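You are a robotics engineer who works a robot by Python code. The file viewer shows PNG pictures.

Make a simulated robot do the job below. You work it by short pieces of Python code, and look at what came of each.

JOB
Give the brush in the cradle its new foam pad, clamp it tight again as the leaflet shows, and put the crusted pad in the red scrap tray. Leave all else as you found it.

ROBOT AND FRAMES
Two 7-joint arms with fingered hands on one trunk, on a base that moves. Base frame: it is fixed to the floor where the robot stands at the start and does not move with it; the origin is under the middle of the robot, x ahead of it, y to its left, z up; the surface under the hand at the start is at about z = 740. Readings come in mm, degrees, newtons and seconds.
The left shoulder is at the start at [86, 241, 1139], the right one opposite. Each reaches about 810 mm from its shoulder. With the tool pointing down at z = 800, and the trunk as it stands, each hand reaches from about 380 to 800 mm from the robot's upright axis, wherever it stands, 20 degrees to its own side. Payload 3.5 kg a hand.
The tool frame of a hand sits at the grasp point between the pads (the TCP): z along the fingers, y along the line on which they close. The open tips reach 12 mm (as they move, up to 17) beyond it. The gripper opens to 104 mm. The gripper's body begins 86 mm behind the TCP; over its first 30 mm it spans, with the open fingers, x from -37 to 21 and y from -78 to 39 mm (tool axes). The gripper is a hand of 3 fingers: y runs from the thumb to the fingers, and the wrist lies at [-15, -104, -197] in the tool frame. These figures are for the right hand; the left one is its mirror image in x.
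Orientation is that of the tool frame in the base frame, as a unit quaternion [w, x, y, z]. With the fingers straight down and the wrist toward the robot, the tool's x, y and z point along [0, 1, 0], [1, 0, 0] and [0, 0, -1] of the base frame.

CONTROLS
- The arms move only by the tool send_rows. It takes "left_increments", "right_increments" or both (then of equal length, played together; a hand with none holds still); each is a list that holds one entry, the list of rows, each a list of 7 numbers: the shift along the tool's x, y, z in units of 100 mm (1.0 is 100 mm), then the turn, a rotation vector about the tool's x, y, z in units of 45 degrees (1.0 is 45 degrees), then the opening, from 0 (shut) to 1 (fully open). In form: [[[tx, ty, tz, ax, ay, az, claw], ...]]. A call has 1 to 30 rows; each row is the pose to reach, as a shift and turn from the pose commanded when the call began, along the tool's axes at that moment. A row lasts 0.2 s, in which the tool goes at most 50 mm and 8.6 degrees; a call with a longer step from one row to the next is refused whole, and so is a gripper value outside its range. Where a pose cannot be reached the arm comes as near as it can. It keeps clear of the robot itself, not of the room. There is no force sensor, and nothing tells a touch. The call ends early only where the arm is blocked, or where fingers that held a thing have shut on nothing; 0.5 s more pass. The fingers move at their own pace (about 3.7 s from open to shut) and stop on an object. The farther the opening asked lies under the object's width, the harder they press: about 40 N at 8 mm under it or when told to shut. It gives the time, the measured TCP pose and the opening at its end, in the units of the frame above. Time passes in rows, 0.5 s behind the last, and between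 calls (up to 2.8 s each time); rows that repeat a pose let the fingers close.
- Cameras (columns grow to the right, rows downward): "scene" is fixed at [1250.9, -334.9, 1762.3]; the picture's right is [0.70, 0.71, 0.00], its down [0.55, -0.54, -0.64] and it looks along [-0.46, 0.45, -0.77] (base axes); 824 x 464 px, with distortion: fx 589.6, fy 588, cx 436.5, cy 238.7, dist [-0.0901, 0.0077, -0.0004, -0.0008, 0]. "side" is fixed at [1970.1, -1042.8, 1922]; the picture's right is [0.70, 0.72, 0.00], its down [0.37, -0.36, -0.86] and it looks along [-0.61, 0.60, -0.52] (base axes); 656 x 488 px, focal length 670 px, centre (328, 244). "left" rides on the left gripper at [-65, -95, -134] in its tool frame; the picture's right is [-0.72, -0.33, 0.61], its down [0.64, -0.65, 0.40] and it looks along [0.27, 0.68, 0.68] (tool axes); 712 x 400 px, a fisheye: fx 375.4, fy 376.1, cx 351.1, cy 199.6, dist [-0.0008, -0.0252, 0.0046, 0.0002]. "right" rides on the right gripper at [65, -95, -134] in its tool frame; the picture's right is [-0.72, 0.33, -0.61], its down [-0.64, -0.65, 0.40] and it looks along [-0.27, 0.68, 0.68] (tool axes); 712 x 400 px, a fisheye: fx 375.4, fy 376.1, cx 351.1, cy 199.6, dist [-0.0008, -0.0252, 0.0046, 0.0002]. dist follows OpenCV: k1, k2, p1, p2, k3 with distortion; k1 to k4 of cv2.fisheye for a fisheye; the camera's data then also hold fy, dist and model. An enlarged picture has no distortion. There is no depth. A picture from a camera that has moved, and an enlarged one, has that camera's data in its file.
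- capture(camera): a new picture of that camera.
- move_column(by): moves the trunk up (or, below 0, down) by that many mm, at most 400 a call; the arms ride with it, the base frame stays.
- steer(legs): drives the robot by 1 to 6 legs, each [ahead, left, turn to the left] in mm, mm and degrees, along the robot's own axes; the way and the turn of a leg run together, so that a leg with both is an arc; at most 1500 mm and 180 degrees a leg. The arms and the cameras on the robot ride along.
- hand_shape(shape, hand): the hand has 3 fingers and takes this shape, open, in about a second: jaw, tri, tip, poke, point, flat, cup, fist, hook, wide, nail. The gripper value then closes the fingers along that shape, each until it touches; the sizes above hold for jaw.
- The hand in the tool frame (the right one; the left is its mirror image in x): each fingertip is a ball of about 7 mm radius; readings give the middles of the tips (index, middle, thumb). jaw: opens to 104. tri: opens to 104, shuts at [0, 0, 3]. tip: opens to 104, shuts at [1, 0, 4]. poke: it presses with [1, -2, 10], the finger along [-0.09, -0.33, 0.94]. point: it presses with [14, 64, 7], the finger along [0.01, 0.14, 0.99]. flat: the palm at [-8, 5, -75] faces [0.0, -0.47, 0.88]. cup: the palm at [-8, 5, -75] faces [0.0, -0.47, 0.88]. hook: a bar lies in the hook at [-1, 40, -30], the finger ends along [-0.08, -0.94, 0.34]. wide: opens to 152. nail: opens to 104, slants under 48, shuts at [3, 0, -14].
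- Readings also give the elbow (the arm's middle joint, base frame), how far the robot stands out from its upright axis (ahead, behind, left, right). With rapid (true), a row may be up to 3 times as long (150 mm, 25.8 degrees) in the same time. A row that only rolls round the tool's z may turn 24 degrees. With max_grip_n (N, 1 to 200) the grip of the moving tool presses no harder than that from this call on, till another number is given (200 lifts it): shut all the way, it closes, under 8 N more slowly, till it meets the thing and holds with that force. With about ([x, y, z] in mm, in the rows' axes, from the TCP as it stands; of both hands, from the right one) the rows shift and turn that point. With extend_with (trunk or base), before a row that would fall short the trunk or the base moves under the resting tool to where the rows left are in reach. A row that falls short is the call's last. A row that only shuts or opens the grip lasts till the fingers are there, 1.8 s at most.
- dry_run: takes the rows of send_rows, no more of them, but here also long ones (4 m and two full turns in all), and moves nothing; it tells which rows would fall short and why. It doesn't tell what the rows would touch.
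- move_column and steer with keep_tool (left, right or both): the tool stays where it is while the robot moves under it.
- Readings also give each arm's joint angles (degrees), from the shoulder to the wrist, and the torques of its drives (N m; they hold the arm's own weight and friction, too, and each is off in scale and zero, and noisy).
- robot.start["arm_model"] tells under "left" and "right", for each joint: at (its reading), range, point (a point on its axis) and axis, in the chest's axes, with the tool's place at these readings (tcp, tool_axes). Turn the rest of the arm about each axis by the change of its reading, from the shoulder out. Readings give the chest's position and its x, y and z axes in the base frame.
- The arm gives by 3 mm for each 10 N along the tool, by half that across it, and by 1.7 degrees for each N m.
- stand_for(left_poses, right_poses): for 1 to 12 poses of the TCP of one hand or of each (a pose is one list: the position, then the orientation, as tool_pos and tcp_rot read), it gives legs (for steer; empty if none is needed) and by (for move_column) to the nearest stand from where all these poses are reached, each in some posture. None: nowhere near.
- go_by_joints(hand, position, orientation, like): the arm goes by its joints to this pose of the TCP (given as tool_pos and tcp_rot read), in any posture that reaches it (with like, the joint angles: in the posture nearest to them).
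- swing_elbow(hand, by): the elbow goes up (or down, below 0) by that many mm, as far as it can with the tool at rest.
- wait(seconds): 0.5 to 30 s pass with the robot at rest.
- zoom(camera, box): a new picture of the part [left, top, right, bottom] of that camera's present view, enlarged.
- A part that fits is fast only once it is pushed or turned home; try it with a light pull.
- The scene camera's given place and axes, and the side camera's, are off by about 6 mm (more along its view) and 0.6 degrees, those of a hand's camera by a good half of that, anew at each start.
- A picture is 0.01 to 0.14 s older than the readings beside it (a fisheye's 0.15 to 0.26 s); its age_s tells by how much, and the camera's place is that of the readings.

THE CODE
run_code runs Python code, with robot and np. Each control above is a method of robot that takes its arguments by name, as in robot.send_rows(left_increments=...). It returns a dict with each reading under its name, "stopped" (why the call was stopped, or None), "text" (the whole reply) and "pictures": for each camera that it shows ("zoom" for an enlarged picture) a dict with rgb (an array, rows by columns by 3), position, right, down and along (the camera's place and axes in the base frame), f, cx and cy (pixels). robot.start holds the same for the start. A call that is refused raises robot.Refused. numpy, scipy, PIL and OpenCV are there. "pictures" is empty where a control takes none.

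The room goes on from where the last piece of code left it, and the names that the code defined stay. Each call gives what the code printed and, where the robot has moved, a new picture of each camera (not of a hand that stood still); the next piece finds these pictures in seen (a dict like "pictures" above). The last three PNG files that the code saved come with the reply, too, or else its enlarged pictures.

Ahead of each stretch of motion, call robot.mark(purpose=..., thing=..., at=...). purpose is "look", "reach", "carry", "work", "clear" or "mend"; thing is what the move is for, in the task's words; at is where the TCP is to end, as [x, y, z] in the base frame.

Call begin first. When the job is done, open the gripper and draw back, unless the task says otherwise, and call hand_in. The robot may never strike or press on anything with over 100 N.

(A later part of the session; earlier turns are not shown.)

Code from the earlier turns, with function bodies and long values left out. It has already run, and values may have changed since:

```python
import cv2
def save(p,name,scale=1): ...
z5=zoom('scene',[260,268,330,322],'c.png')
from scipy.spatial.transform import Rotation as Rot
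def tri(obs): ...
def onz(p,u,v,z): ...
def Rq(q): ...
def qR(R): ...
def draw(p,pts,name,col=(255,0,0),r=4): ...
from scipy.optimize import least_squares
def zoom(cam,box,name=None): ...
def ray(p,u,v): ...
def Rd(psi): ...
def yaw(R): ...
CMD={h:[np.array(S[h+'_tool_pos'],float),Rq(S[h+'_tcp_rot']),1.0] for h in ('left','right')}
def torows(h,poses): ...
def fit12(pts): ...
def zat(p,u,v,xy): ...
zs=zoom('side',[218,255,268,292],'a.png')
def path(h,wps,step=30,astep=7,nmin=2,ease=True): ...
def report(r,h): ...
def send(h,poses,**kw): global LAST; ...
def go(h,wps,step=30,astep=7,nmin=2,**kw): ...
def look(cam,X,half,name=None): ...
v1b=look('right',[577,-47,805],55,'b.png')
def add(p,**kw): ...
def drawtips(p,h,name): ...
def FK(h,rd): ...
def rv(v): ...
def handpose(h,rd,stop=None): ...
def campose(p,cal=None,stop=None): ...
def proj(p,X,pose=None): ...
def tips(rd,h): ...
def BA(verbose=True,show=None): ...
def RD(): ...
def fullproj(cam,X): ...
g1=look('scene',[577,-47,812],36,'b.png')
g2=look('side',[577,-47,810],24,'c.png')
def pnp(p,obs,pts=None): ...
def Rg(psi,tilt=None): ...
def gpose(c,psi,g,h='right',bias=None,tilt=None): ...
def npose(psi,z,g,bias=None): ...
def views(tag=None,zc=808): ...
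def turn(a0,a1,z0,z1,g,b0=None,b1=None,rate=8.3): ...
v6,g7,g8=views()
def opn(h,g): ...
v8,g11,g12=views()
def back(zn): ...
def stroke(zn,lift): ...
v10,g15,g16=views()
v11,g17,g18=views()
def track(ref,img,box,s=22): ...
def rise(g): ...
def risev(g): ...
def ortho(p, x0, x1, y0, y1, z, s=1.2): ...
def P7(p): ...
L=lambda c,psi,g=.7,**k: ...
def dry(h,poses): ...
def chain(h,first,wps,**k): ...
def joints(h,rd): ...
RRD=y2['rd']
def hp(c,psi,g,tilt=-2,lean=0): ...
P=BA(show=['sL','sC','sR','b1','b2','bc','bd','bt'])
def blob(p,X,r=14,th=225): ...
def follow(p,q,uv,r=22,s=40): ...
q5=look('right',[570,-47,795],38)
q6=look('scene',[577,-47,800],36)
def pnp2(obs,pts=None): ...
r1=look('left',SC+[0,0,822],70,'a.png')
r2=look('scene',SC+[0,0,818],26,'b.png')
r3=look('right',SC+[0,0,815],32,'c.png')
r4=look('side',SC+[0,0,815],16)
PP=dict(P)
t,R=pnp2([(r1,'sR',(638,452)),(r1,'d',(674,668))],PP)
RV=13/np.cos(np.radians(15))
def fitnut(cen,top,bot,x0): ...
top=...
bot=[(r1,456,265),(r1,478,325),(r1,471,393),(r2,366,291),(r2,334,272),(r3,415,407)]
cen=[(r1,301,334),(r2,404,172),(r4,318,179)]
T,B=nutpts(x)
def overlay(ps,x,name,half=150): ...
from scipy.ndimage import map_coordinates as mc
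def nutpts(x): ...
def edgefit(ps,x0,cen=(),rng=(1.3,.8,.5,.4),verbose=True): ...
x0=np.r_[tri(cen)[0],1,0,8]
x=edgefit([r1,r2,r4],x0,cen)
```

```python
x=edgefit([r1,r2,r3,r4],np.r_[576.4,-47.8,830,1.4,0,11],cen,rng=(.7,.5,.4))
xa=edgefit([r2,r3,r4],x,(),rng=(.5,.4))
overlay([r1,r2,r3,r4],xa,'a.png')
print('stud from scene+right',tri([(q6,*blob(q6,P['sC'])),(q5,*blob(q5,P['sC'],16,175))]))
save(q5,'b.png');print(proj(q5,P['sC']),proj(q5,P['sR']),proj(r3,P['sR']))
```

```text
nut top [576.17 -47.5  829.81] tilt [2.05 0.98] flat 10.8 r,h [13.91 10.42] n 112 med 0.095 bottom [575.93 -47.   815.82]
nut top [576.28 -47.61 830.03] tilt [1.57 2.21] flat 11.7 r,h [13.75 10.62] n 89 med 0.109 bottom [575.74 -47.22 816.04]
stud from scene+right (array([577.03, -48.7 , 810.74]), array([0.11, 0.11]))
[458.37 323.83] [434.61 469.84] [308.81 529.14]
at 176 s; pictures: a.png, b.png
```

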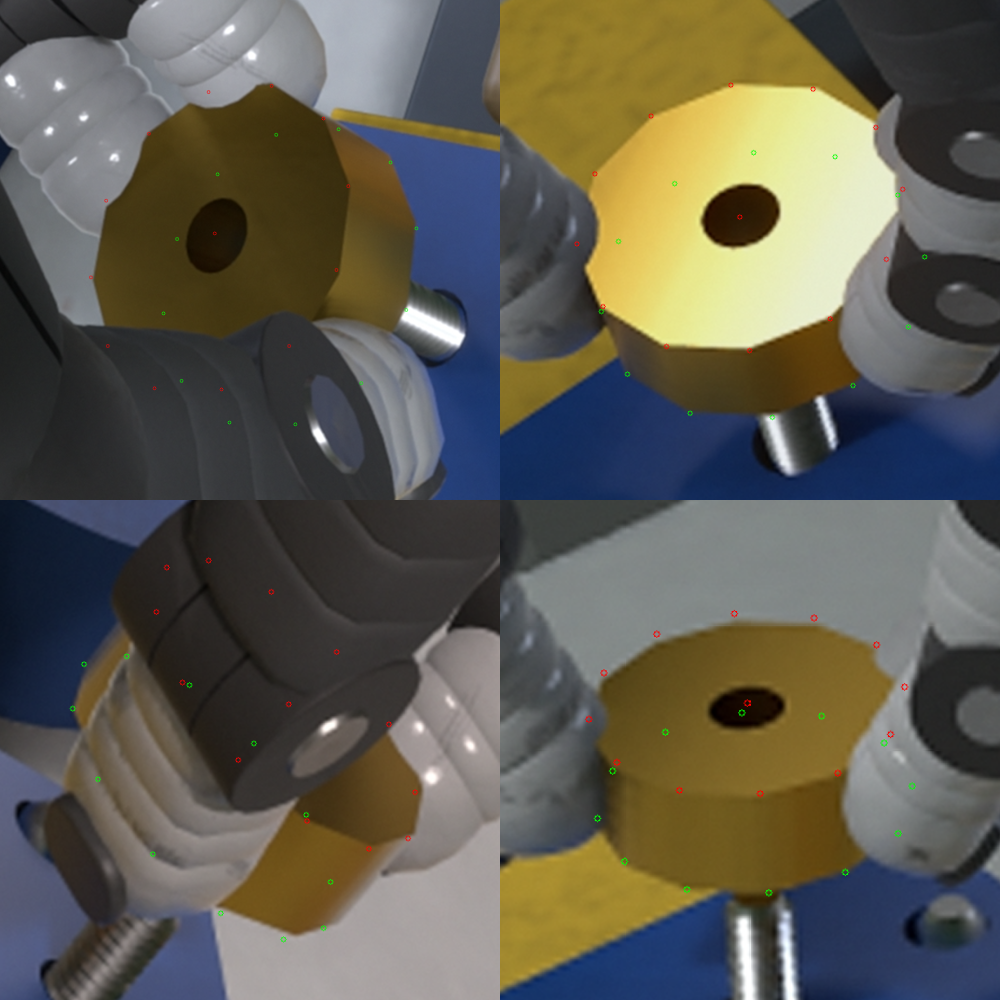

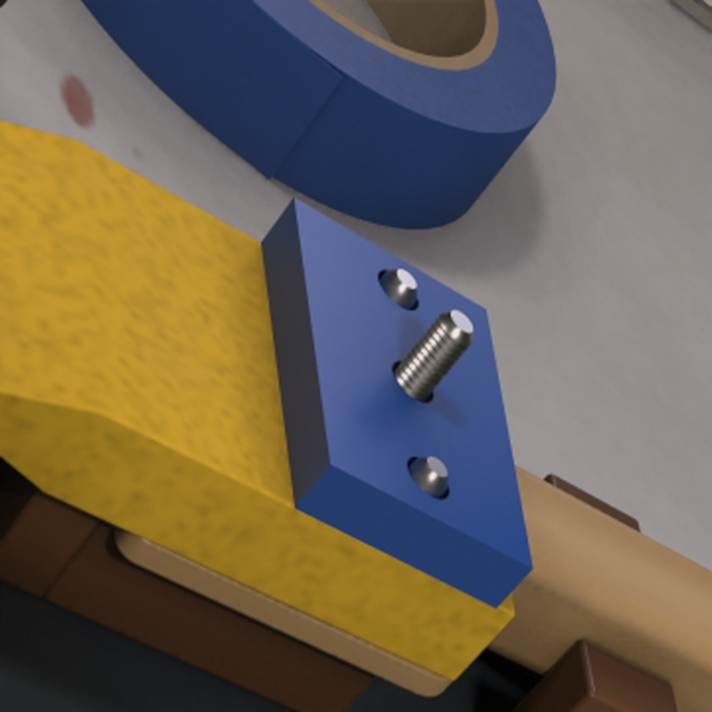

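```python
XN=np.array([576.1,-47.5,829.6]);SC=np.array([577.1,-48.7,0])
EL=np.array([1.4,1.8,-.4])
NH=CMD['left'][1].T@(XN-CMD['left'][0]-EL);print(NH)
RL0=Rd(45).T@rv([-1.5,0,0])@CMD['left'][1];print(Rot.from_matrix(RL0).as_rotvec(degrees=True))
def kp(psi,ztop,g,nh=None,rl=None):
    R=Rd(psi)@(RL0 if rl is None else rl);return (SC+[0,0,ztop]-R@(NH if nh is None else nh)-EL,R,g)
rows=[kp(45,z,.15) for z in (828.5,827,825.5,824,822,820,818.5,817.5,817)]
r=dry('left',rows+[kp(a,816,.15) for a in range(40,-106,-8)]);assert 'every' in r['text']
send('left',rows)
def nviews(zc=812):
    a=look('left',SC+[0,0,zc],70,'a.png');b=look('scene',SC+[0,0,808],26,'b.png');c=look('side',SC+[0,0,806],16,'c.png');d=look('right',SC+[0,0,806],32);d['rd']=RRD;return a,b,c,d
w=nviews()
def nutz(w,z0,flat=None,verbose=True):
    best=None
    # coarse: the dark bore in the scene picture
    x=np.r_[SC[:2],z0,0,0,0 if flat is None else flat]
    return edgefit([w[1],w[2]],x,(),rng=(1.5,1,.6,.4),verbose=verbose)
x=nutz(w,817.3,11)
```

```text
[ 2.05 -0.8  -1.99]
[-2.44 -1.06 -0.03]
every row is in reach
left t 178.6 stopped None pos [578.1, -50.7, 815.2] yaw 45.1 gap 18.7 | err [ 0.31  0.65 -0.29] [0.21 0.25 0.05]
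   tips [[-6.3, 15.4, 4.0], [10.8, 15.6, 3.8], [0.2, -18.4, 1.9]] q [78.7, -17.3, -82.8, 48.6, 28.0, -99.2, 108.8] tau [13.35, -3.35, 4.04, 2.11, -0.78, -0.08, -0.01]
{"left joints allow a turn about the tool's z of": [150.0, -10.0]}
nut top [576.38 -48.37 816.58] tilt [-0.24 -0.07] flat 11.1 r,h [14.04 10.1 ] n 76 med 0.041 bottom [576.39 -48.42 802.58]
at 179 s; pictures: scene, left, side, a.png, b.png, c.png
```

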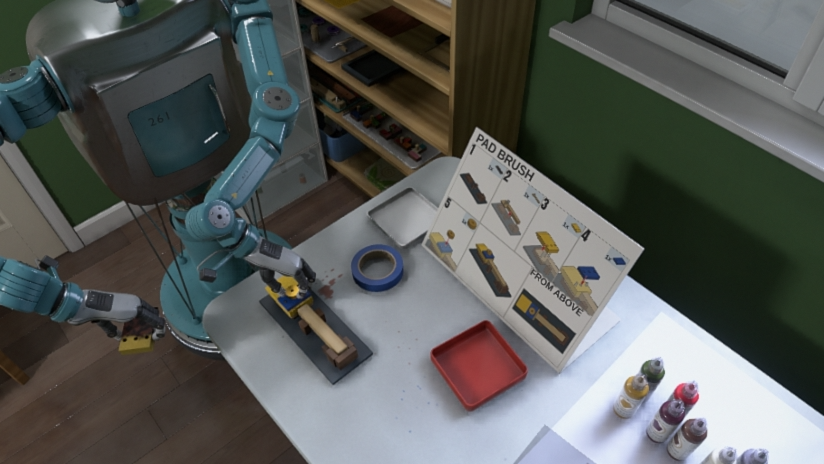

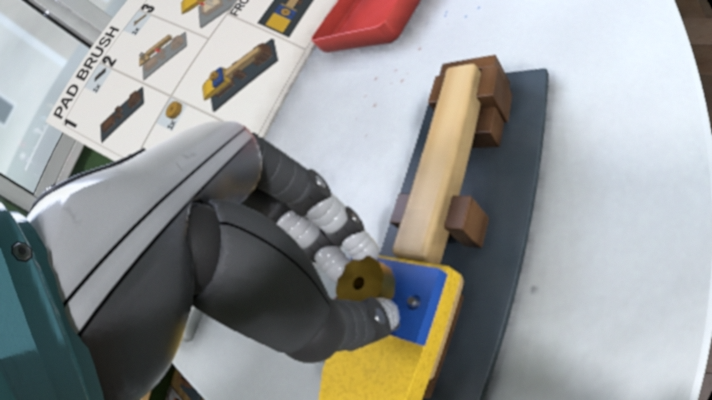

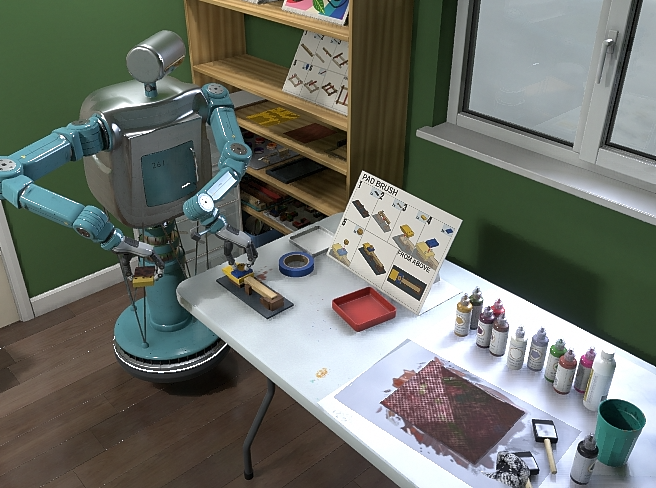

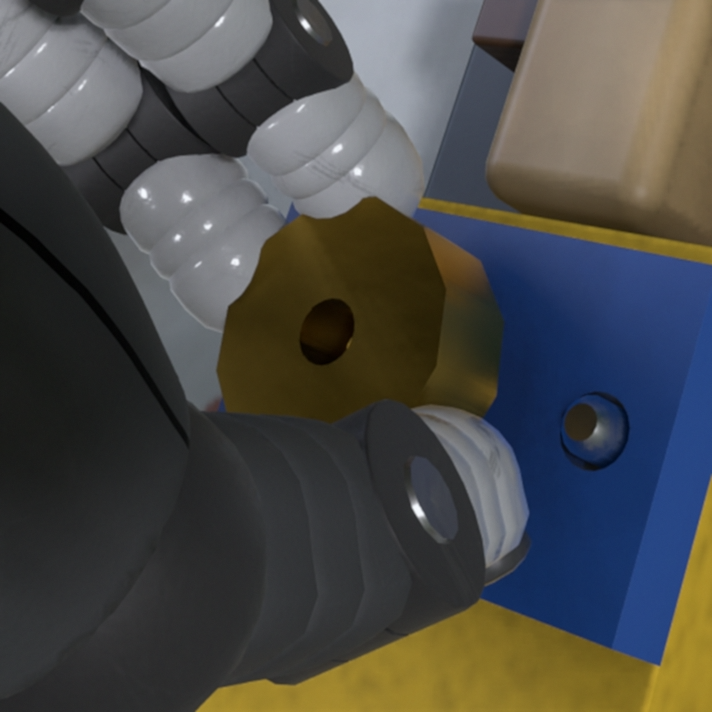

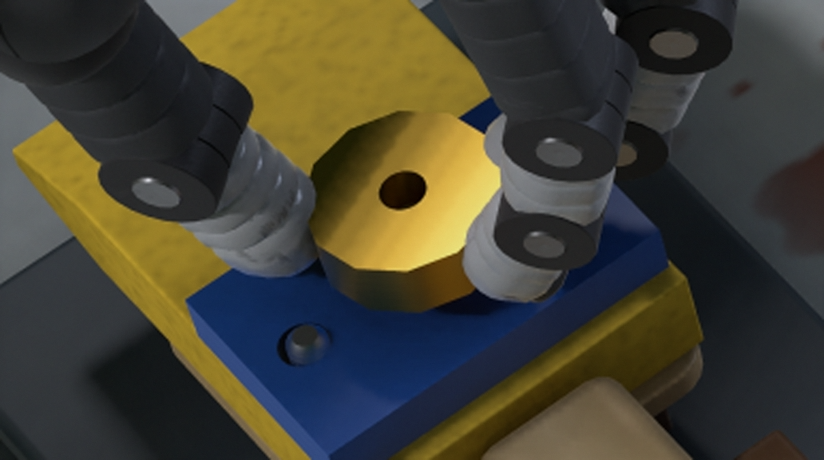

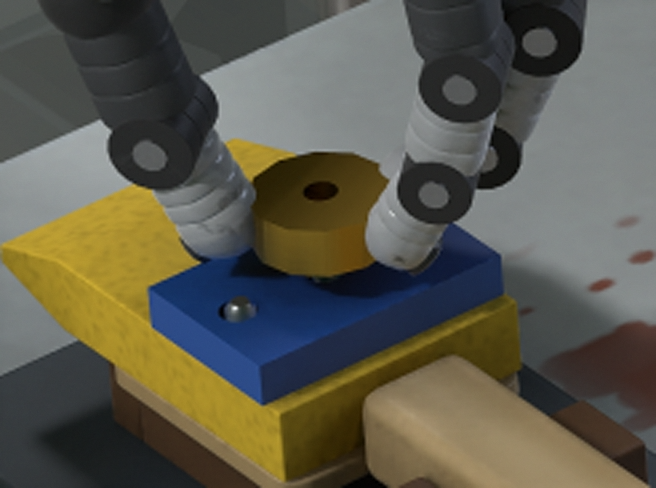

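```python
xb=edgefit([z5,zs],np.r_[P['nut'],0,0,12.8]);xb2=edgefit([g1,g2],np.r_[P['nut'],0,0,12.8])
robot.mark(purpose='work',thing='screw the thumb nut down tight',at=[577,-49,812])
def kturn(a0,a1,z0,z1,g,rate=8.3,**k):
    n=int(np.ceil(abs(a1-a0)/rate+1));w=np.ones(n);w[0]=w[-1]=.5;s=np.cumsum(w)/w.sum()
    return [kp(a0+(a1-a0)*f,z0+(z1-z0)*f,g,**k) for f in s]
send('left',[kp(45,816,.15)]+kturn(45,-103,815.8,815.4,.15))
w=nviews();x=nutz(w,816.5,11-148)
```

```text
nut top [575.9  -47.75 812.41] tilt [0.13 0.01] flat 12.9 r,h [14.07 10.08] n 80 med 0.041 bottom [575.9  -47.72 798.41]
nut top [575.76 -47.74 812.27] tilt [ 0.02 -0.01] flat 12.9 r,h [14.09 10.09] n 80 med 0.042 bottom [575.76 -47.74 798.27]
left t 183.0 stopped None pos [574.8, -48.6, 814.6] yaw -102.8 gap 18.5 | err [1.33 2.29 0.71] [-0.54  0.23  0.1 ]
   tips [[-5.1, 14.9, 4.3], [11.3, 14.9, 4.3], [0.2, -18.4, 1.9]] q [83.2, -6.5, -75.3, 25.7, 107.6, -72.3, -80.3] tau [13.69, -3.62, 2.78, 2.4, 0.72, 0.13, -0.03]
{"left joints allow a turn about the tool's z of": [0.0, -160.0]}
nut top [576.43 -49.27 816.16] tilt [-0.02  0.12] flat 15.3 r,h [13.99 10.21] n 67 med 0.029 bottom [576.4  -49.27 802.16]
at 183 s; pictures: scene, left, side, a.png, b.png, c.png
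```

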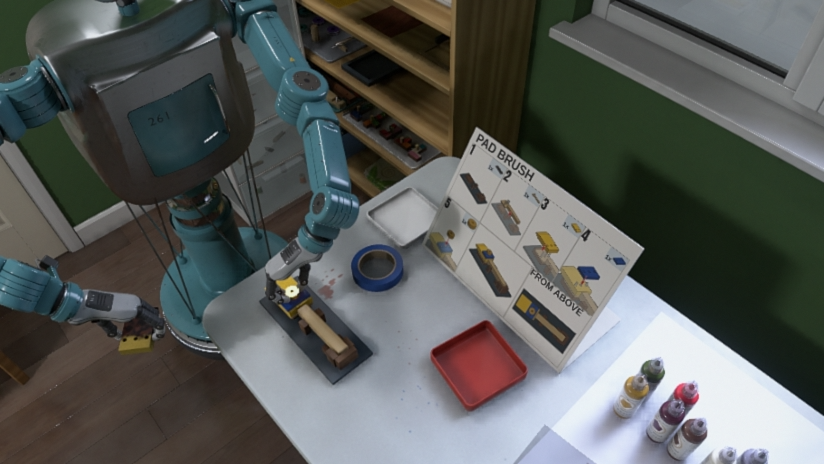

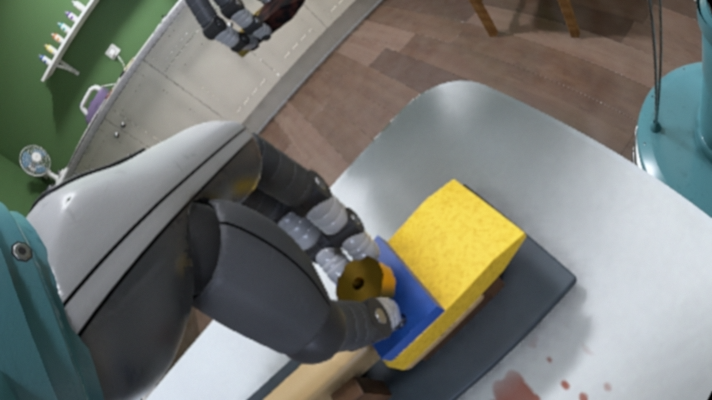

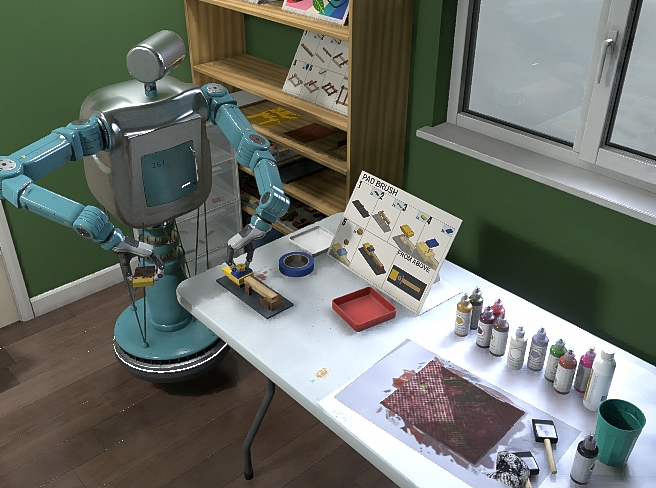

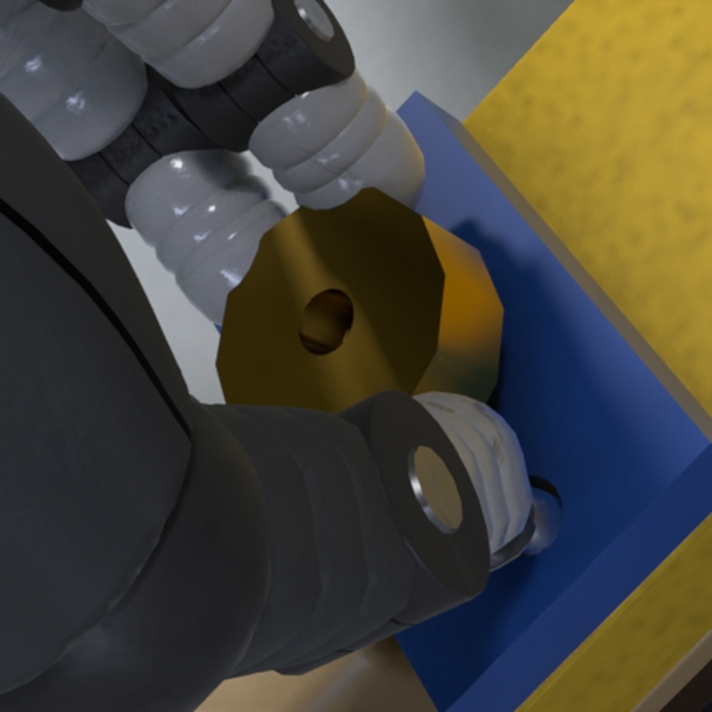

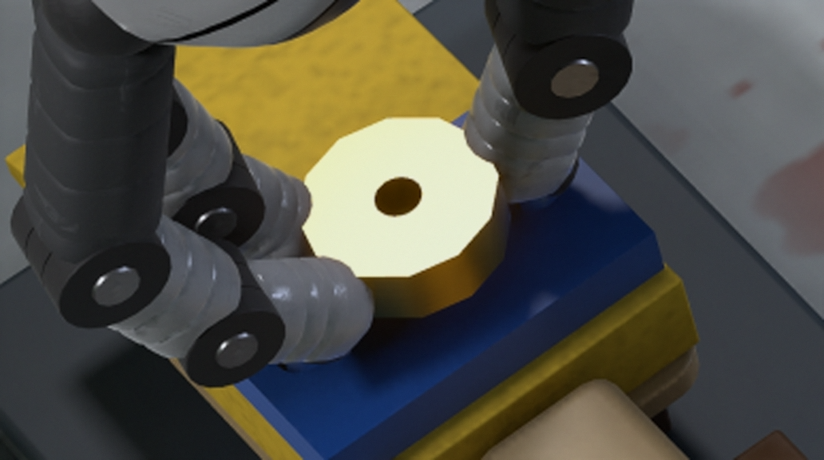

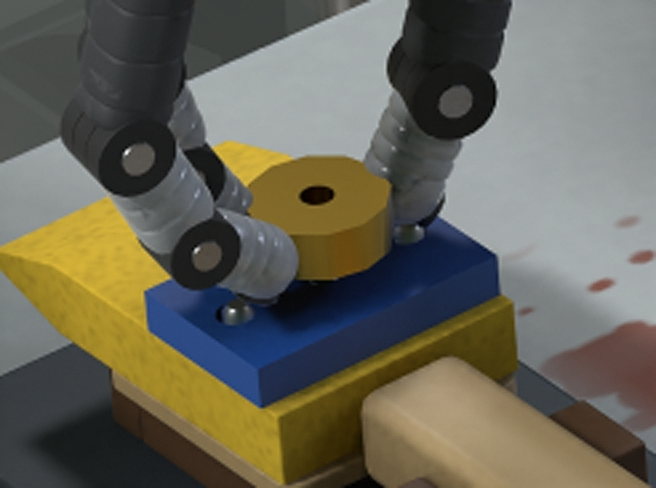

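```python
RL0=rv([-3,0,0]);NH=np.array([1.7,-.4,0.0]);SC=np.array([577.0,-48.5,0]);A0,A1=46,-102
def kback(z,a0=None):
    a=yaw(CMD['left'][1])
    return [opn('left',.36)]+kturn(a,A0 if a0 is None else a0,z+1.3,z+.5,.36)
def kstroke(z,a1=None,g=.15):
    a=yaw(CMD['left'][1]);a1=A1 if a1 is None else a1
    return [opn('left',g)]+kturn(a,a1,z+.2,z+.1-(a-a1)/360,g)
zc=x[2];fl=x[5];TOT=148;HIST=[(TOT,zc)]
for i in range(3):
    rows=kback(zc);assert 'every' in robot.dry_run(left_increments=[torows('left',rows)])['text']
    r=send('left',rows);assert not r['stopped']
    rows=kstroke(zc);assert 'every' in robot.dry_run(left_increments=[torows('left',rows)])['text']
    r=send('left',rows);assert not r['stopped'];TOT+=148
    w=nviews();x=nutz(w,zc-.41,15);d=zc-x[2];zc=x[2];HIST.append((TOT,zc));print('STROKE',TOT,zc,d)
    if not .1<d<.8: break
```

```text
left t 188.2 stopped None pos [579.1, -52.2, 816.0] yaw 46.2 gap 36.5 | err [ 2.   -1.01 -1.08] [-0.06  0.24  0.17]
   tips [[-5.8, 25.2, 3.8], [11.4, 24.8, 3.9], [-0.1, -27.3, 2.8]] q [81.6, -19.0, -87.9, 45.2, 34.2, -98.0, 110.6] tau [13.01, -3.25, 3.13, 1.42, -0.62, -0.22, 0.03]
{"left joints allow a turn about the tool's z of": [150.0, 0.0]}
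left t 193.4 stopped None pos [574.8, -48.9, 815.8] yaw -101.8 gap 21.8 | err [ 0.95  1.44 -0.47] [-0.02 -0.19  0.17]
   tips [[-7.0, 15.2, 2.9], [11.4, 17.1, 2.7], [-2.0, -17.0, 1.8]] q [83.7, -2.4, -80.4, 33.5, 111.4, -68.0, -76.8] tau [16.74, -2.42, 4.88, 1.49, 0.55, 1.32, -0.27]
{"left joints allow a turn about the tool's z of": [0.0, -40.0]}
nut top [576.84 -48.9  815.86] tilt [ 0.06 -0.01] flat 24.8 r,h [14.03 10.1 ] n 59 med 0.038 bottom [576.84 -48.89 801.86]
STROKE 296 815.8576739138787 0.30614286810111935
left t 198.7 stopped None pos [576.9, -49.9, 816.4] yaw 46.2 gap 37.0 | err [-0.2   1.29 -0.38] [0.   0.09 0.21]
   tips [[-6.1, 25.0, 3.7], [11.3, 25.4, 4.4], [0.2, -27.1, 3.6]] q [81.9, -18.8, -88.7, 45.5, 35.2, -98.0, 111.2] tau [13.07, -2.83, 3.56, 1.67, -0.66, -0.22, 0.03]
{"left joints allow a turn about the tool's z of": [150.0, 0.0]}
left t 203.7 stopped None pos [574.7, -48.4, 815.4] yaw -101.8 gap 20.6 | err [ 0.85  1.94 -0.57] [-0.08  0.27  0.16]
   tips [[-5.8, 15.9, 4.1], [10.8, 17.7, 4.3], [-0.5, -18.4, 3.2]] q [83.6, -2.8, -79.6, 32.8, 110.9, -68.6, -77.1] tau [15.6, -3.32, 3.93, 2.51, 0.84, 0.16, 0.02]
{"left joints allow a turn about the tool's z of": [0.0, -40.0]}
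nut top [576.64 -49.6  815.55] tilt [0.45 0.19] flat 4.0 r,h [13.99 10.13] n 62 med 0.038 bottom [576.59 -49.49 801.55]
STROKE 444 815.5538770697365 0.3037968441421981
left t 208.9 stopped None pos [577.2, -51.5, 816.3] yaw 46.2 gap 37.1 | err [ 0.1  -0.31 -0.17] [0.05 0.2  0.17]
   tips [[-6.1, 25.0, 4.1], [11.0, 25.9, 4.7], [0.7, -27.5, 3.2]] q [82.2, -18.8, -89.1, 45.8, 35.6, -98.1, 111.4] tau [12.97, -2.83, 3.58, 1.64, -0.66, -0.22, 0.02]
{"left joints allow a turn about the tool's z of": [150.0, 0.0]}
left t 214.3 stopped None pos [575.9, -50.5, 816.6] yaw -101.8 gap 19.1 | err [ 2.05 -0.16  0.94] [-0.32  0.18  0.17]
   tips [[-6.5, 15.5, 4.9], [11.8, 14.7, 3.3], [-1.2, -18.8, 3.2]] q [83.7, -3.5, -79.5, 31.4, 111.2, -68.9, -77.7] tau [14.22, -2.84, 3.3, 2.17, 0.54, 0.07, -0.04]
{"left joints allow a turn about the tool's z of": [0.0, -40.0]}
nut top [576.54 -49.21 814.93] tilt [-0.15  0.19] flat 8.2 r,h [13.99 10.13] n 64 med 0.030 bottom [576.5  -49.24 800.93]
STROKE 592 814.9343145608505 0.6195625088860197
at 214 s; pictures: scene, side, a.png, b.png, c.png
```

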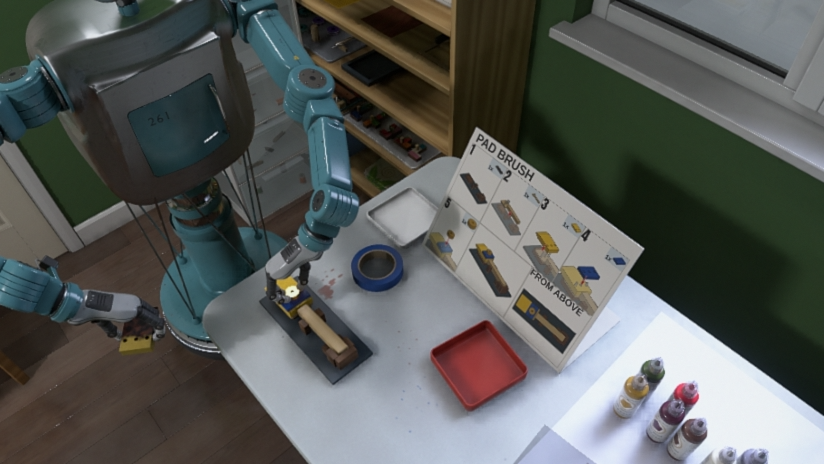

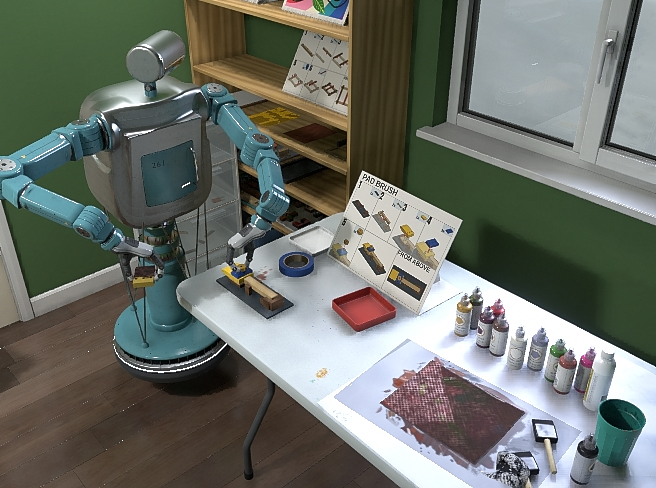

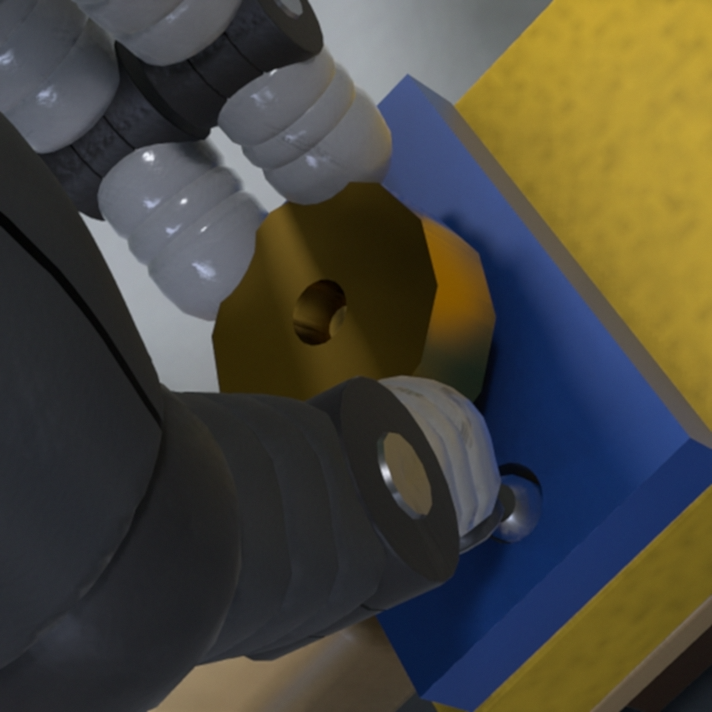

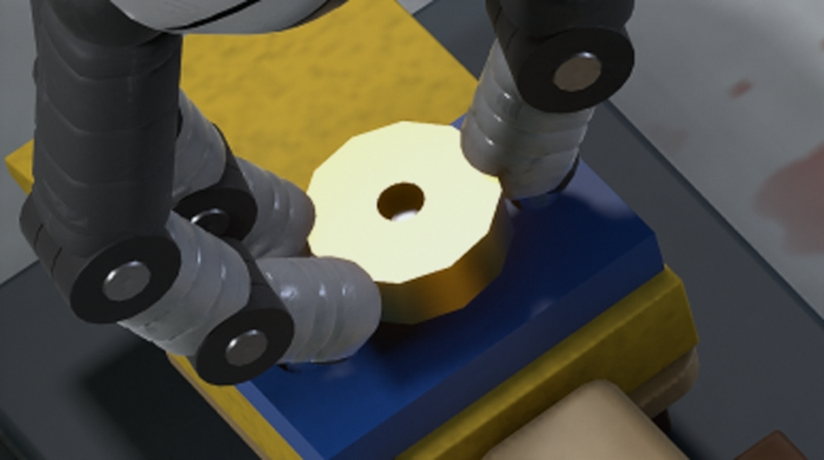

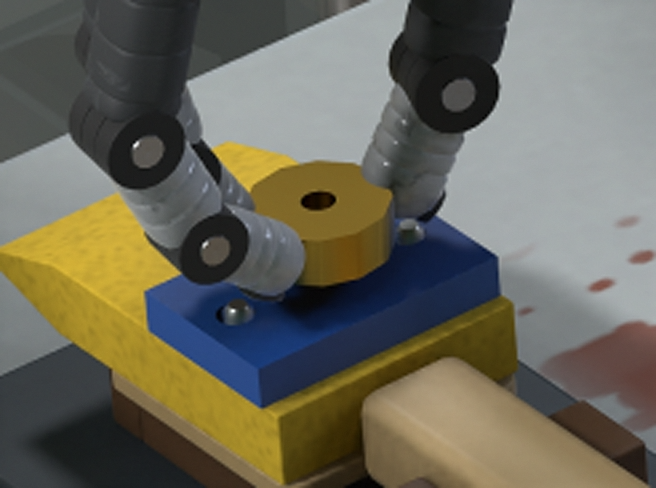

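```python
NH=np.array([1.7,-.4,-0.6])
for i in range(4):
    rows=kback(zc);assert 'every' in robot.dry_run(left_increments=[torows('left',rows)])['text']
    r=send('left',rows);assert not r['stopped']
    rows=kstroke(zc);assert 'every' in robot.dry_run(left_increments=[torows('left',rows)])['text']
    r=send('left',rows);assert not r['stopped'];TOT+=148
    w=nviews();x=nutz(w,zc-.41,x[5]+5);d=zc-x[2];zc=x[2];HIST.append((TOT,zc));print('STROKE',TOT,zc,d)
    if not .05<d<.85: break
```

```text
left t 219.6 stopped None pos [576.0, -50.8, 814.3] yaw 46.1 gap 37.2 | err [-1.12  0.37 -0.96] [-0.1   0.14  0.06]
   tips [[-6.3, 25.7, 3.4], [11.3, 25.8, 4.2], [0.0, -27.5, 3.3]] q [81.9, -18.8, -89.1, 45.3, 35.6, -97.6, 111.1] tau [12.87, -3.61, 3.99, 1.44, -0.47, -0.26, 0.04]
{"left joints allow a turn about the tool's z of": [150.0, 0.0]}
left t 225.0 stopped None pos [573.9, -50.0, 814.4] yaw -101.7 gap 20.1 | err [ 0.05  0.37 -0.04] [-0.66  0.22  0.28]
   tips [[-6.0, 16.0, 3.5], [10.9, 14.6, 4.0], [0.4, -18.9, 2.5]] q [82.9, -3.1, -77.7, 32.2, 109.4, -69.0, -77.3] tau [15.55, -3.44, 3.9, 2.81, 1.01, 0.2, 0.0]
{"left joints allow a turn about the tool's z of": [0.0, -40.0]}
nut top [576.   -49.38 814.62] tilt [ 0.04 -0.08] flat 13.8 r,h [14.05 10.09] n 62 med 0.032 bottom [576.02 -49.37 800.62]
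STROKE 740 814.6245690772324 0.30974548361803045
left t 230.2 stopped None pos [578.0, -50.1, 813.9] yaw 46.2 gap 37.2 | err [ 0.88  1.07 -1.05] [0.11 0.05 0.21]
   tips [[-5.2, 25.2, 3.9], [11.8, 26.0, 3.8], [0.0, -27.4, 3.0]] q [81.7, -19.3, -89.0, 44.7, 35.1, -97.6, 111.1] tau [12.92, -2.9, 3.65, 1.58, -0.65, -0.24, 0.02]
{"left joints allow a turn about the tool's z of": [150.0, 0.0]}
left t 235.3 stopped None pos [575.4, -47.1, 814.7] yaw -101.7 gap 21.8 | err [1.55 3.27 0.56] [-0.23 -0.05  0.28]
   tips [[-5.9, 16.7, 3.3], [10.3, 17.5, 3.9], [0.3, -17.8, 3.1]] q [84.1, -3.0, -82.1, 32.1, 113.6, -67.8, -77.9] tau [16.05, -2.47, 4.31, 1.55, 0.86, 1.23, -0.21]
{"left joints allow a turn about the tool's z of": [0.0, -40.0]}
nut top [576.82 -49.38 814.8 ] tilt [0.73 0.11] flat 16.9 r,h [14.03 10.16] n 53 med 0.028 bottom [576.8  -49.2  800.81]
STROKE 888 814.8042436659955 -0.17967458876307774
at 235 s; pictures: scene, side, a.png, b.png, c.png
```

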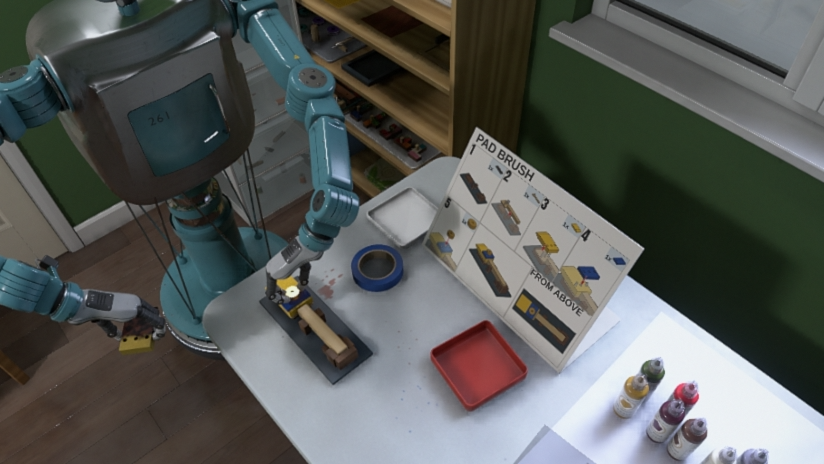

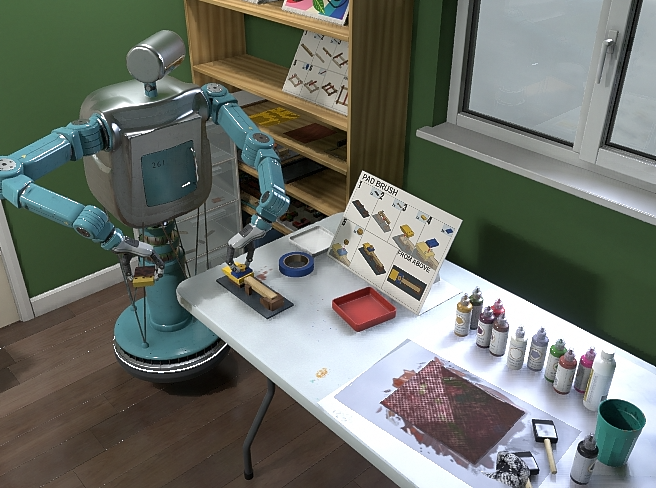

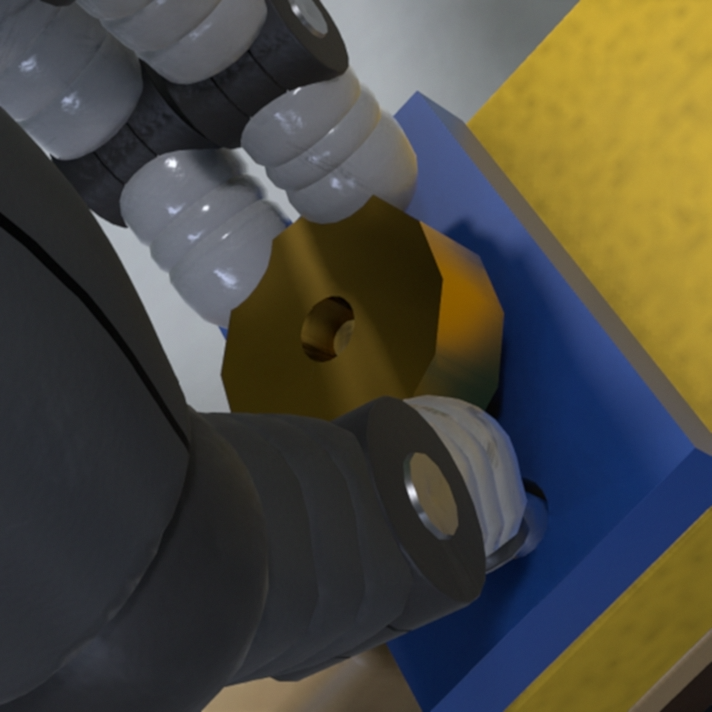

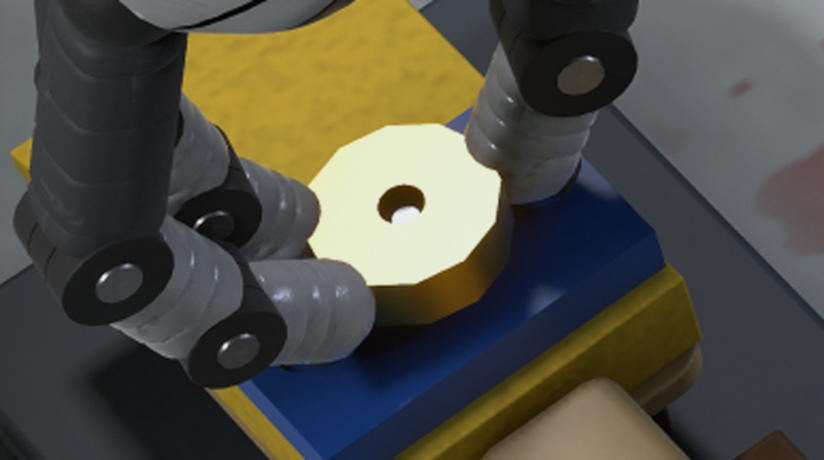

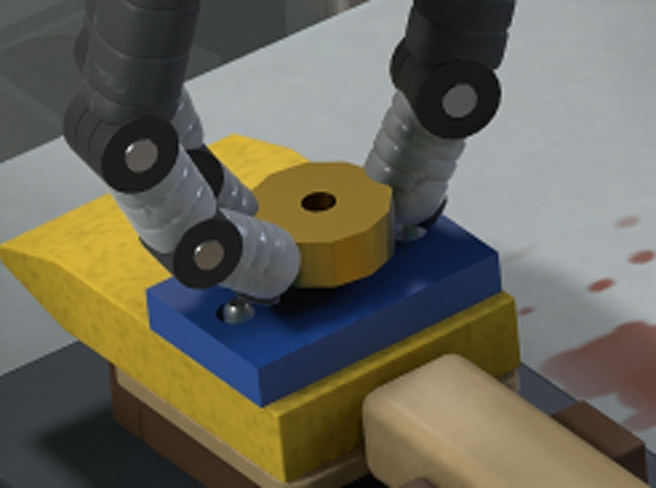

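```python
def bore(p,X):
    c=proj(p,X);d=proj(p,np.array(X)-[0,0,1])-c;k=np.linalg.norm(d);d/=k;n=np.array([d[1],-d[0]])
    s=p['f']/np.linalg.norm(X-p['position']);ts=np.arange(-5*s,4*s,.1);out=[]
    for o in (-.4*s,0,.4*s):
        uv=c+o*n+ts[:,None]*d;v=mc(p['rgb'][...,1].astype(float),[uv[:,1],uv[:,0]],order=1)
        th=(v.min()+np.median(v[:30]))/2;dk=np.nonzero(v<th)[0];i0=dk[0];i1=i0+np.argmax(v[i0:]>(v.min()+v[i0:].max())/2+1e-6) if False else i0+5+np.argmax(v[i0+5:]>th)
        out.append((ts[i1]-ts[i0])/k)
    return float(np.mean(out))
B0=bore(g1,xb2[:3]);print('tight at start',B0,bore(z5,xb[:3]))
for n,g,uv in (('0.5',g7,(416,224)),('1',g11,(418,221)),('1.5',g15,(416,218)),('2',g17,(419,210))): print(n,bore(g,onz(g,*uv,814))-B0)
print('now',bore(w[1],x[:3])-B0)
```

```text
tight at start 3.4937154712776297 3.4061381003656854
0.5 0.41871919180317985
1 0.8713338965412052
1.5 1.3998398954446922
2 2.130162119029864
now 1.8336999284486422
at 235 s; pictures: none, as the robot has not moved
```

```python
rem=1.85
for i in range(3):
    zc=812.4+rem
    rows=kback(zc);assert 'every' in robot.dry_run(left_increments=[torows('left',rows)])['text']
    r=send('left',rows);assert not r['stopped']
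    rows=kstroke(zc);assert 'every' in robot.dry_run(left_increments=[torows('left',rows)])['text']
    r=send('left',rows);assert not r['stopped'];TOT+=148;rem-=.4
    w=nviews();x=nutz(w,zc-.41,x[5]+5);m=bore(w[1],x[:3])-B0;print('STROKE',TOT,'pred',rem,'meas',m)
    if abs(m-rem)>.35: break
```

```text
left t 240.6 stopped None pos [578.6, -50.1, 813.6] yaw 46.3 gap 37.7 | err [ 1.48  1.07 -0.97] [0.09 0.3  0.32]
   tips [[-5.6, 24.9, 4.4], [10.6, 25.0, 4.2], [0.5, -27.4, 2.9]] q [81.8, -19.2, -89.0, 44.5, 35.4, -97.5, 111.0] tau [12.88, -3.41, 3.2, 1.6, -0.6, -0.13, 0.0]
{"left joints allow a turn about the tool's z of": [150.0, 0.0]}
left t 246.1 stopped None pos [575.2, -48.2, 815.0] yaw -102.1 gap 22.9 | err [1.35 2.17 1.24] [-0.02 -0.2  -0.05]
   tips [[-6.5, 17.5, 2.6], [10.5, 17.4, 3.6], [-0.6, -17.7, 1.5]] q [83.7, -3.1, -80.5, 32.0, 111.7, -68.4, -77.8] tau [16.89, -1.6, 4.66, 1.09, 0.51, 1.58, -0.32]
{"left joints allow a turn about the tool's z of": [0.0, -40.0]}
nut top [576.8  -49.2  814.04] tilt [ 0.62 -0.08] flat 24.7 r,h [14.06 10.1 ] n 58 med 0.034 bottom [576.82 -49.05 800.04]
STROKE 1036 pred 1.4500000000000002 meas 1.2602719521656804
left t 251.4 stopped None pos [576.5, -51.4, 814.8] yaw 46.1 gap 38.6 | err [-0.62 -0.23  0.63] [0.15 0.16 0.06]
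   tips [[-5.1, 24.3, 3.9], [10.5, 24.8, 3.5], [-1.1, -26.1, 2.0]] q [81.8, -19.0, -89.3, 45.0, 35.4, -97.5, 111.1] tau [13.01, -3.48, 3.77, 1.54, -0.48, -0.25, 0.04]
{"left joints allow a turn about the tool's z of": [150.0, 0.0]}
left t 256.9 stopped None pos [574.9, -49.1, 813.9] yaw -101.9 gap 22.1 | err [1.05 1.27 0.54] [0.02 0.15 0.05]
   tips [[-6.6, 16.6, 3.7], [10.5, 15.2, 2.6], [-0.6, -17.5, 2.9]] q [83.0, -3.8, -77.9, 30.9, 109.2, -69.4, -77.9] tau [15.69, -3.87, 4.08, 2.89, 1.13, 0.27, -0.04]
{"left joints allow a turn about the tool's z of": [0.0, -40.0]}
nut top [575.99 -49.23 813.33] tilt [-0.01 -0.03] flat 0.9 r,h [14.04 10.08] n 66 med 0.035 bottom [576.   -49.23 799.33]
STROKE 1184 pred 1.0500000000000003 meas 0.8615805195785131
left t 262.2 stopped None pos [578.1, -49.6, 813.5] yaw 46.3 gap 38.1 | err [ 0.98  1.57 -0.27] [ 0.06 -0.06  0.31]
   tips [[-5.7, 25.6, 3.6], [11.5, 26.7, 3.7], [0.1, -27.1, 3.8]] q [81.9, -18.9, -89.4, 45.4, 35.5, -97.8, 111.5] tau [12.97, -2.77, 3.36, 1.75, -0.65, -0.15, 0.0]
{"left joints allow a turn about the tool's z of": [150.0, 0.0]}
left t 267.0 stopped None pos [574.9, -47.6, 811.4] yaw -101.9 gap 23.4 | err [ 1.05  2.77 -1.56] [-0.21  0.17  0.05]
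   tips [[-5.7, 18.1, 4.2], [10.8, 18.6, 2.4], [-0.4, -17.5, 2.3]] q [82.9, -3.4, -77.9, 31.4, 109.4, -69.2, -77.8] tau [15.64, -3.27, 3.84, 2.34, 0.88, 0.57, -0.16]
{"left joints allow a turn about the tool's z of": [0.0, -40.0]}
nut top [576.69 -49.27 812.95] tilt [0.05 0.15] flat 6.1 r,h [14.02 10.12] n 65 med 0.029 bottom [576.65 -49.26 798.95]
STROKE 1332 pred 0.6500000000000002 meas 0.39351582007110597
at 267 s; pictures: scene, side, a.png, b.png, c.png
```

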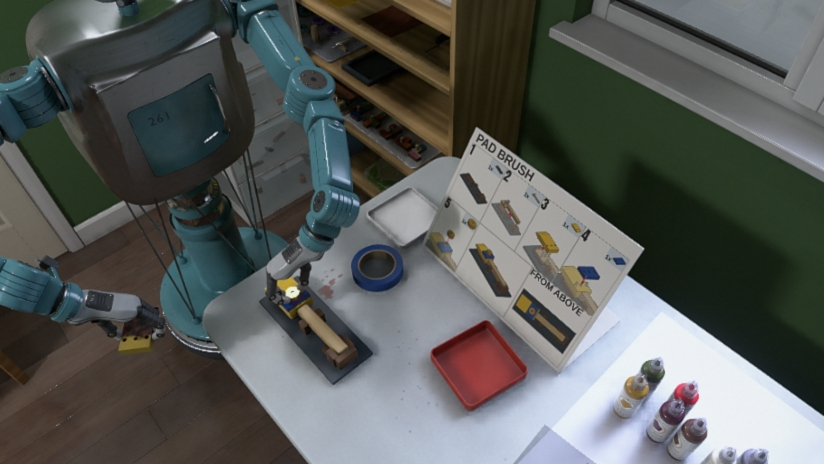

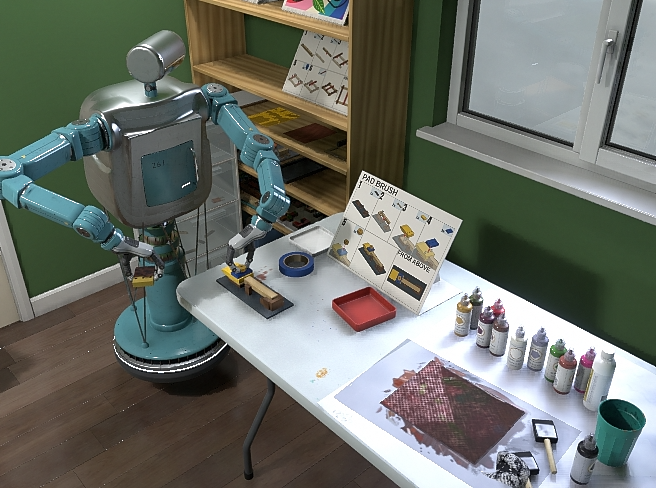

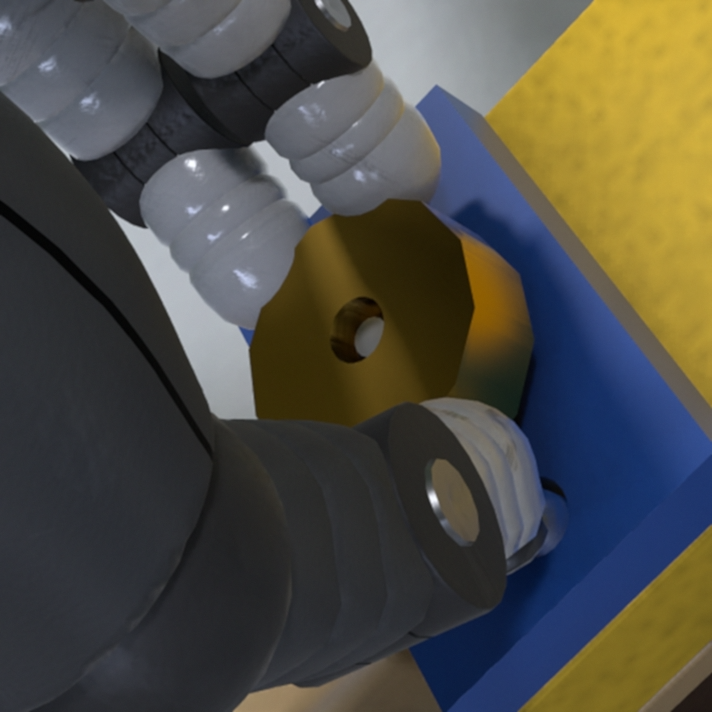

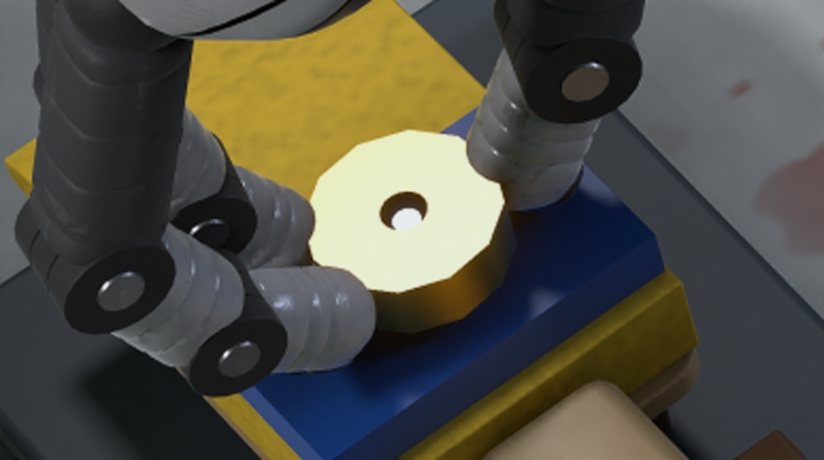

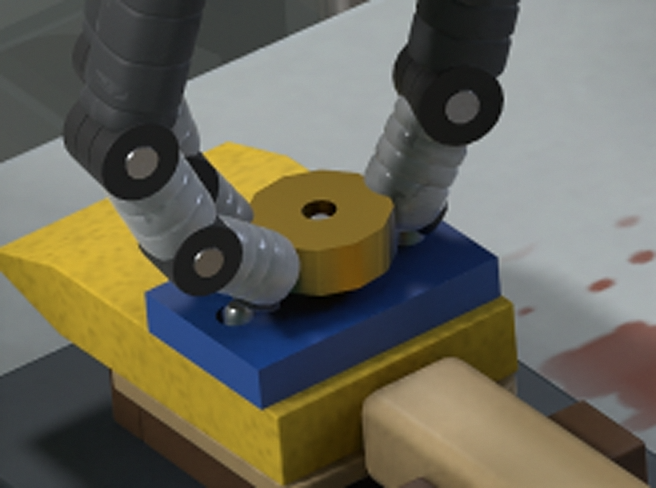

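```python
NH=np.array([1.7,-.4,0.3]);zc=812.9
CR0=look('scene',[630,-50,760],70)
rows=kback(zc);r=send('left',rows);assert not r['stopped']
r=send('left',kstroke(zc,-80));assert not r['stopped']
w=nviews();x=nutz(w,812.6,x[5]-122);print('rem',bore(w[1],x[:3])-B0)
def cradle():
    c=look('scene',[630,-50,760],70);out=[]
    for n in ('cr_a','cr_c'):
        u=proj(CR0,P[n]).astype(int);out.append(track(CR0,c,(u[0]-20,u[1]-20,u[0]+20,min(u[1]+20,459)),40)[0]*1200/c['f'])
    print('cradle far corners moved',out)
cradle()
```

```text
left t 272.3 stopped None pos [577.8, -49.5, 814.6] yaw 46.4 gap 38.6 | err [0.71 1.7  0.48] [-0.21  0.17  0.42]
   tips [[-6.3, 24.5, 4.6], [11.1, 25.9, 3.8], [-0.1, -26.4, 3.5]] q [82.0, -18.8, -89.3, 45.3, 35.8, -97.6, 111.4] tau [12.88, -3.34, 3.52, 1.87, -0.56, -0.14, -0.02]
{"left joints allow a turn about the tool's z of": [150.0, 0.0]}
left t 276.9 stopped None pos [574.7, -48.5, 813.8] yaw -79.9 gap 20.7 | err [0.71 2.47 0.43] [ 0.13 -0.07  0.1 ]
   tips [[-7.0, 16.1, 3.8], [11.3, 18.4, 3.8], [0.0, -18.2, 3.3]] q [84.8, 9.8, -89.4, 60.5, 101.8, -46.9, -39.5] tau [14.14, -1.85, 5.95, 0.93, 0.27, 0.83, -0.17]
{"left joints allow a turn about the tool's z of": [20.0, -10.0]}
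nut top [576.88 -48.79 812.65] tilt [-0.23  0.29] flat 26.9 r,h [13.95 10.14] n 64 med 0.040 bottom [576.81 -48.84 798.65]
rem 0.08619612900215667
Traceback (most recent call last):
  File "code83", line 12, in <module>
    cradle()
    ~~~~~~^^
  File "code83", line 10, in cradle
    u=proj(CR0,P[n]).astype(int);out.append(track(CR0,c,(u[0]-20,u[1]-20,u[0]+20,min(u[1]+20,459)),40)[0]*1200/c['f'])
                                            ~~~~~^^^^^^^^^^^^^^^^^^^^^^^^^^^^^^^^^^^^^^^^^^^^^^^^^^^^^
  File "code30", line 7, in track
    m=cv2.matchTemplate(B,A,cv2.TM_CCOEFF_NORMED);_,mx,_,(x,y)=cv2.minMaxLoc(m)
cv2.error: OpenCV(4.12.0) /io/opencv/modules/imgproc/src/templmatch.cpp:587: error: (-215:Assertion failed) corr.rows <= img.rows + templ.rows - 1 && corr.cols <= img.cols + templ.cols - 1 in function 'crossCorr'
at 277 s; pictures: scene, left, side, a.png, b.png, c.png
```

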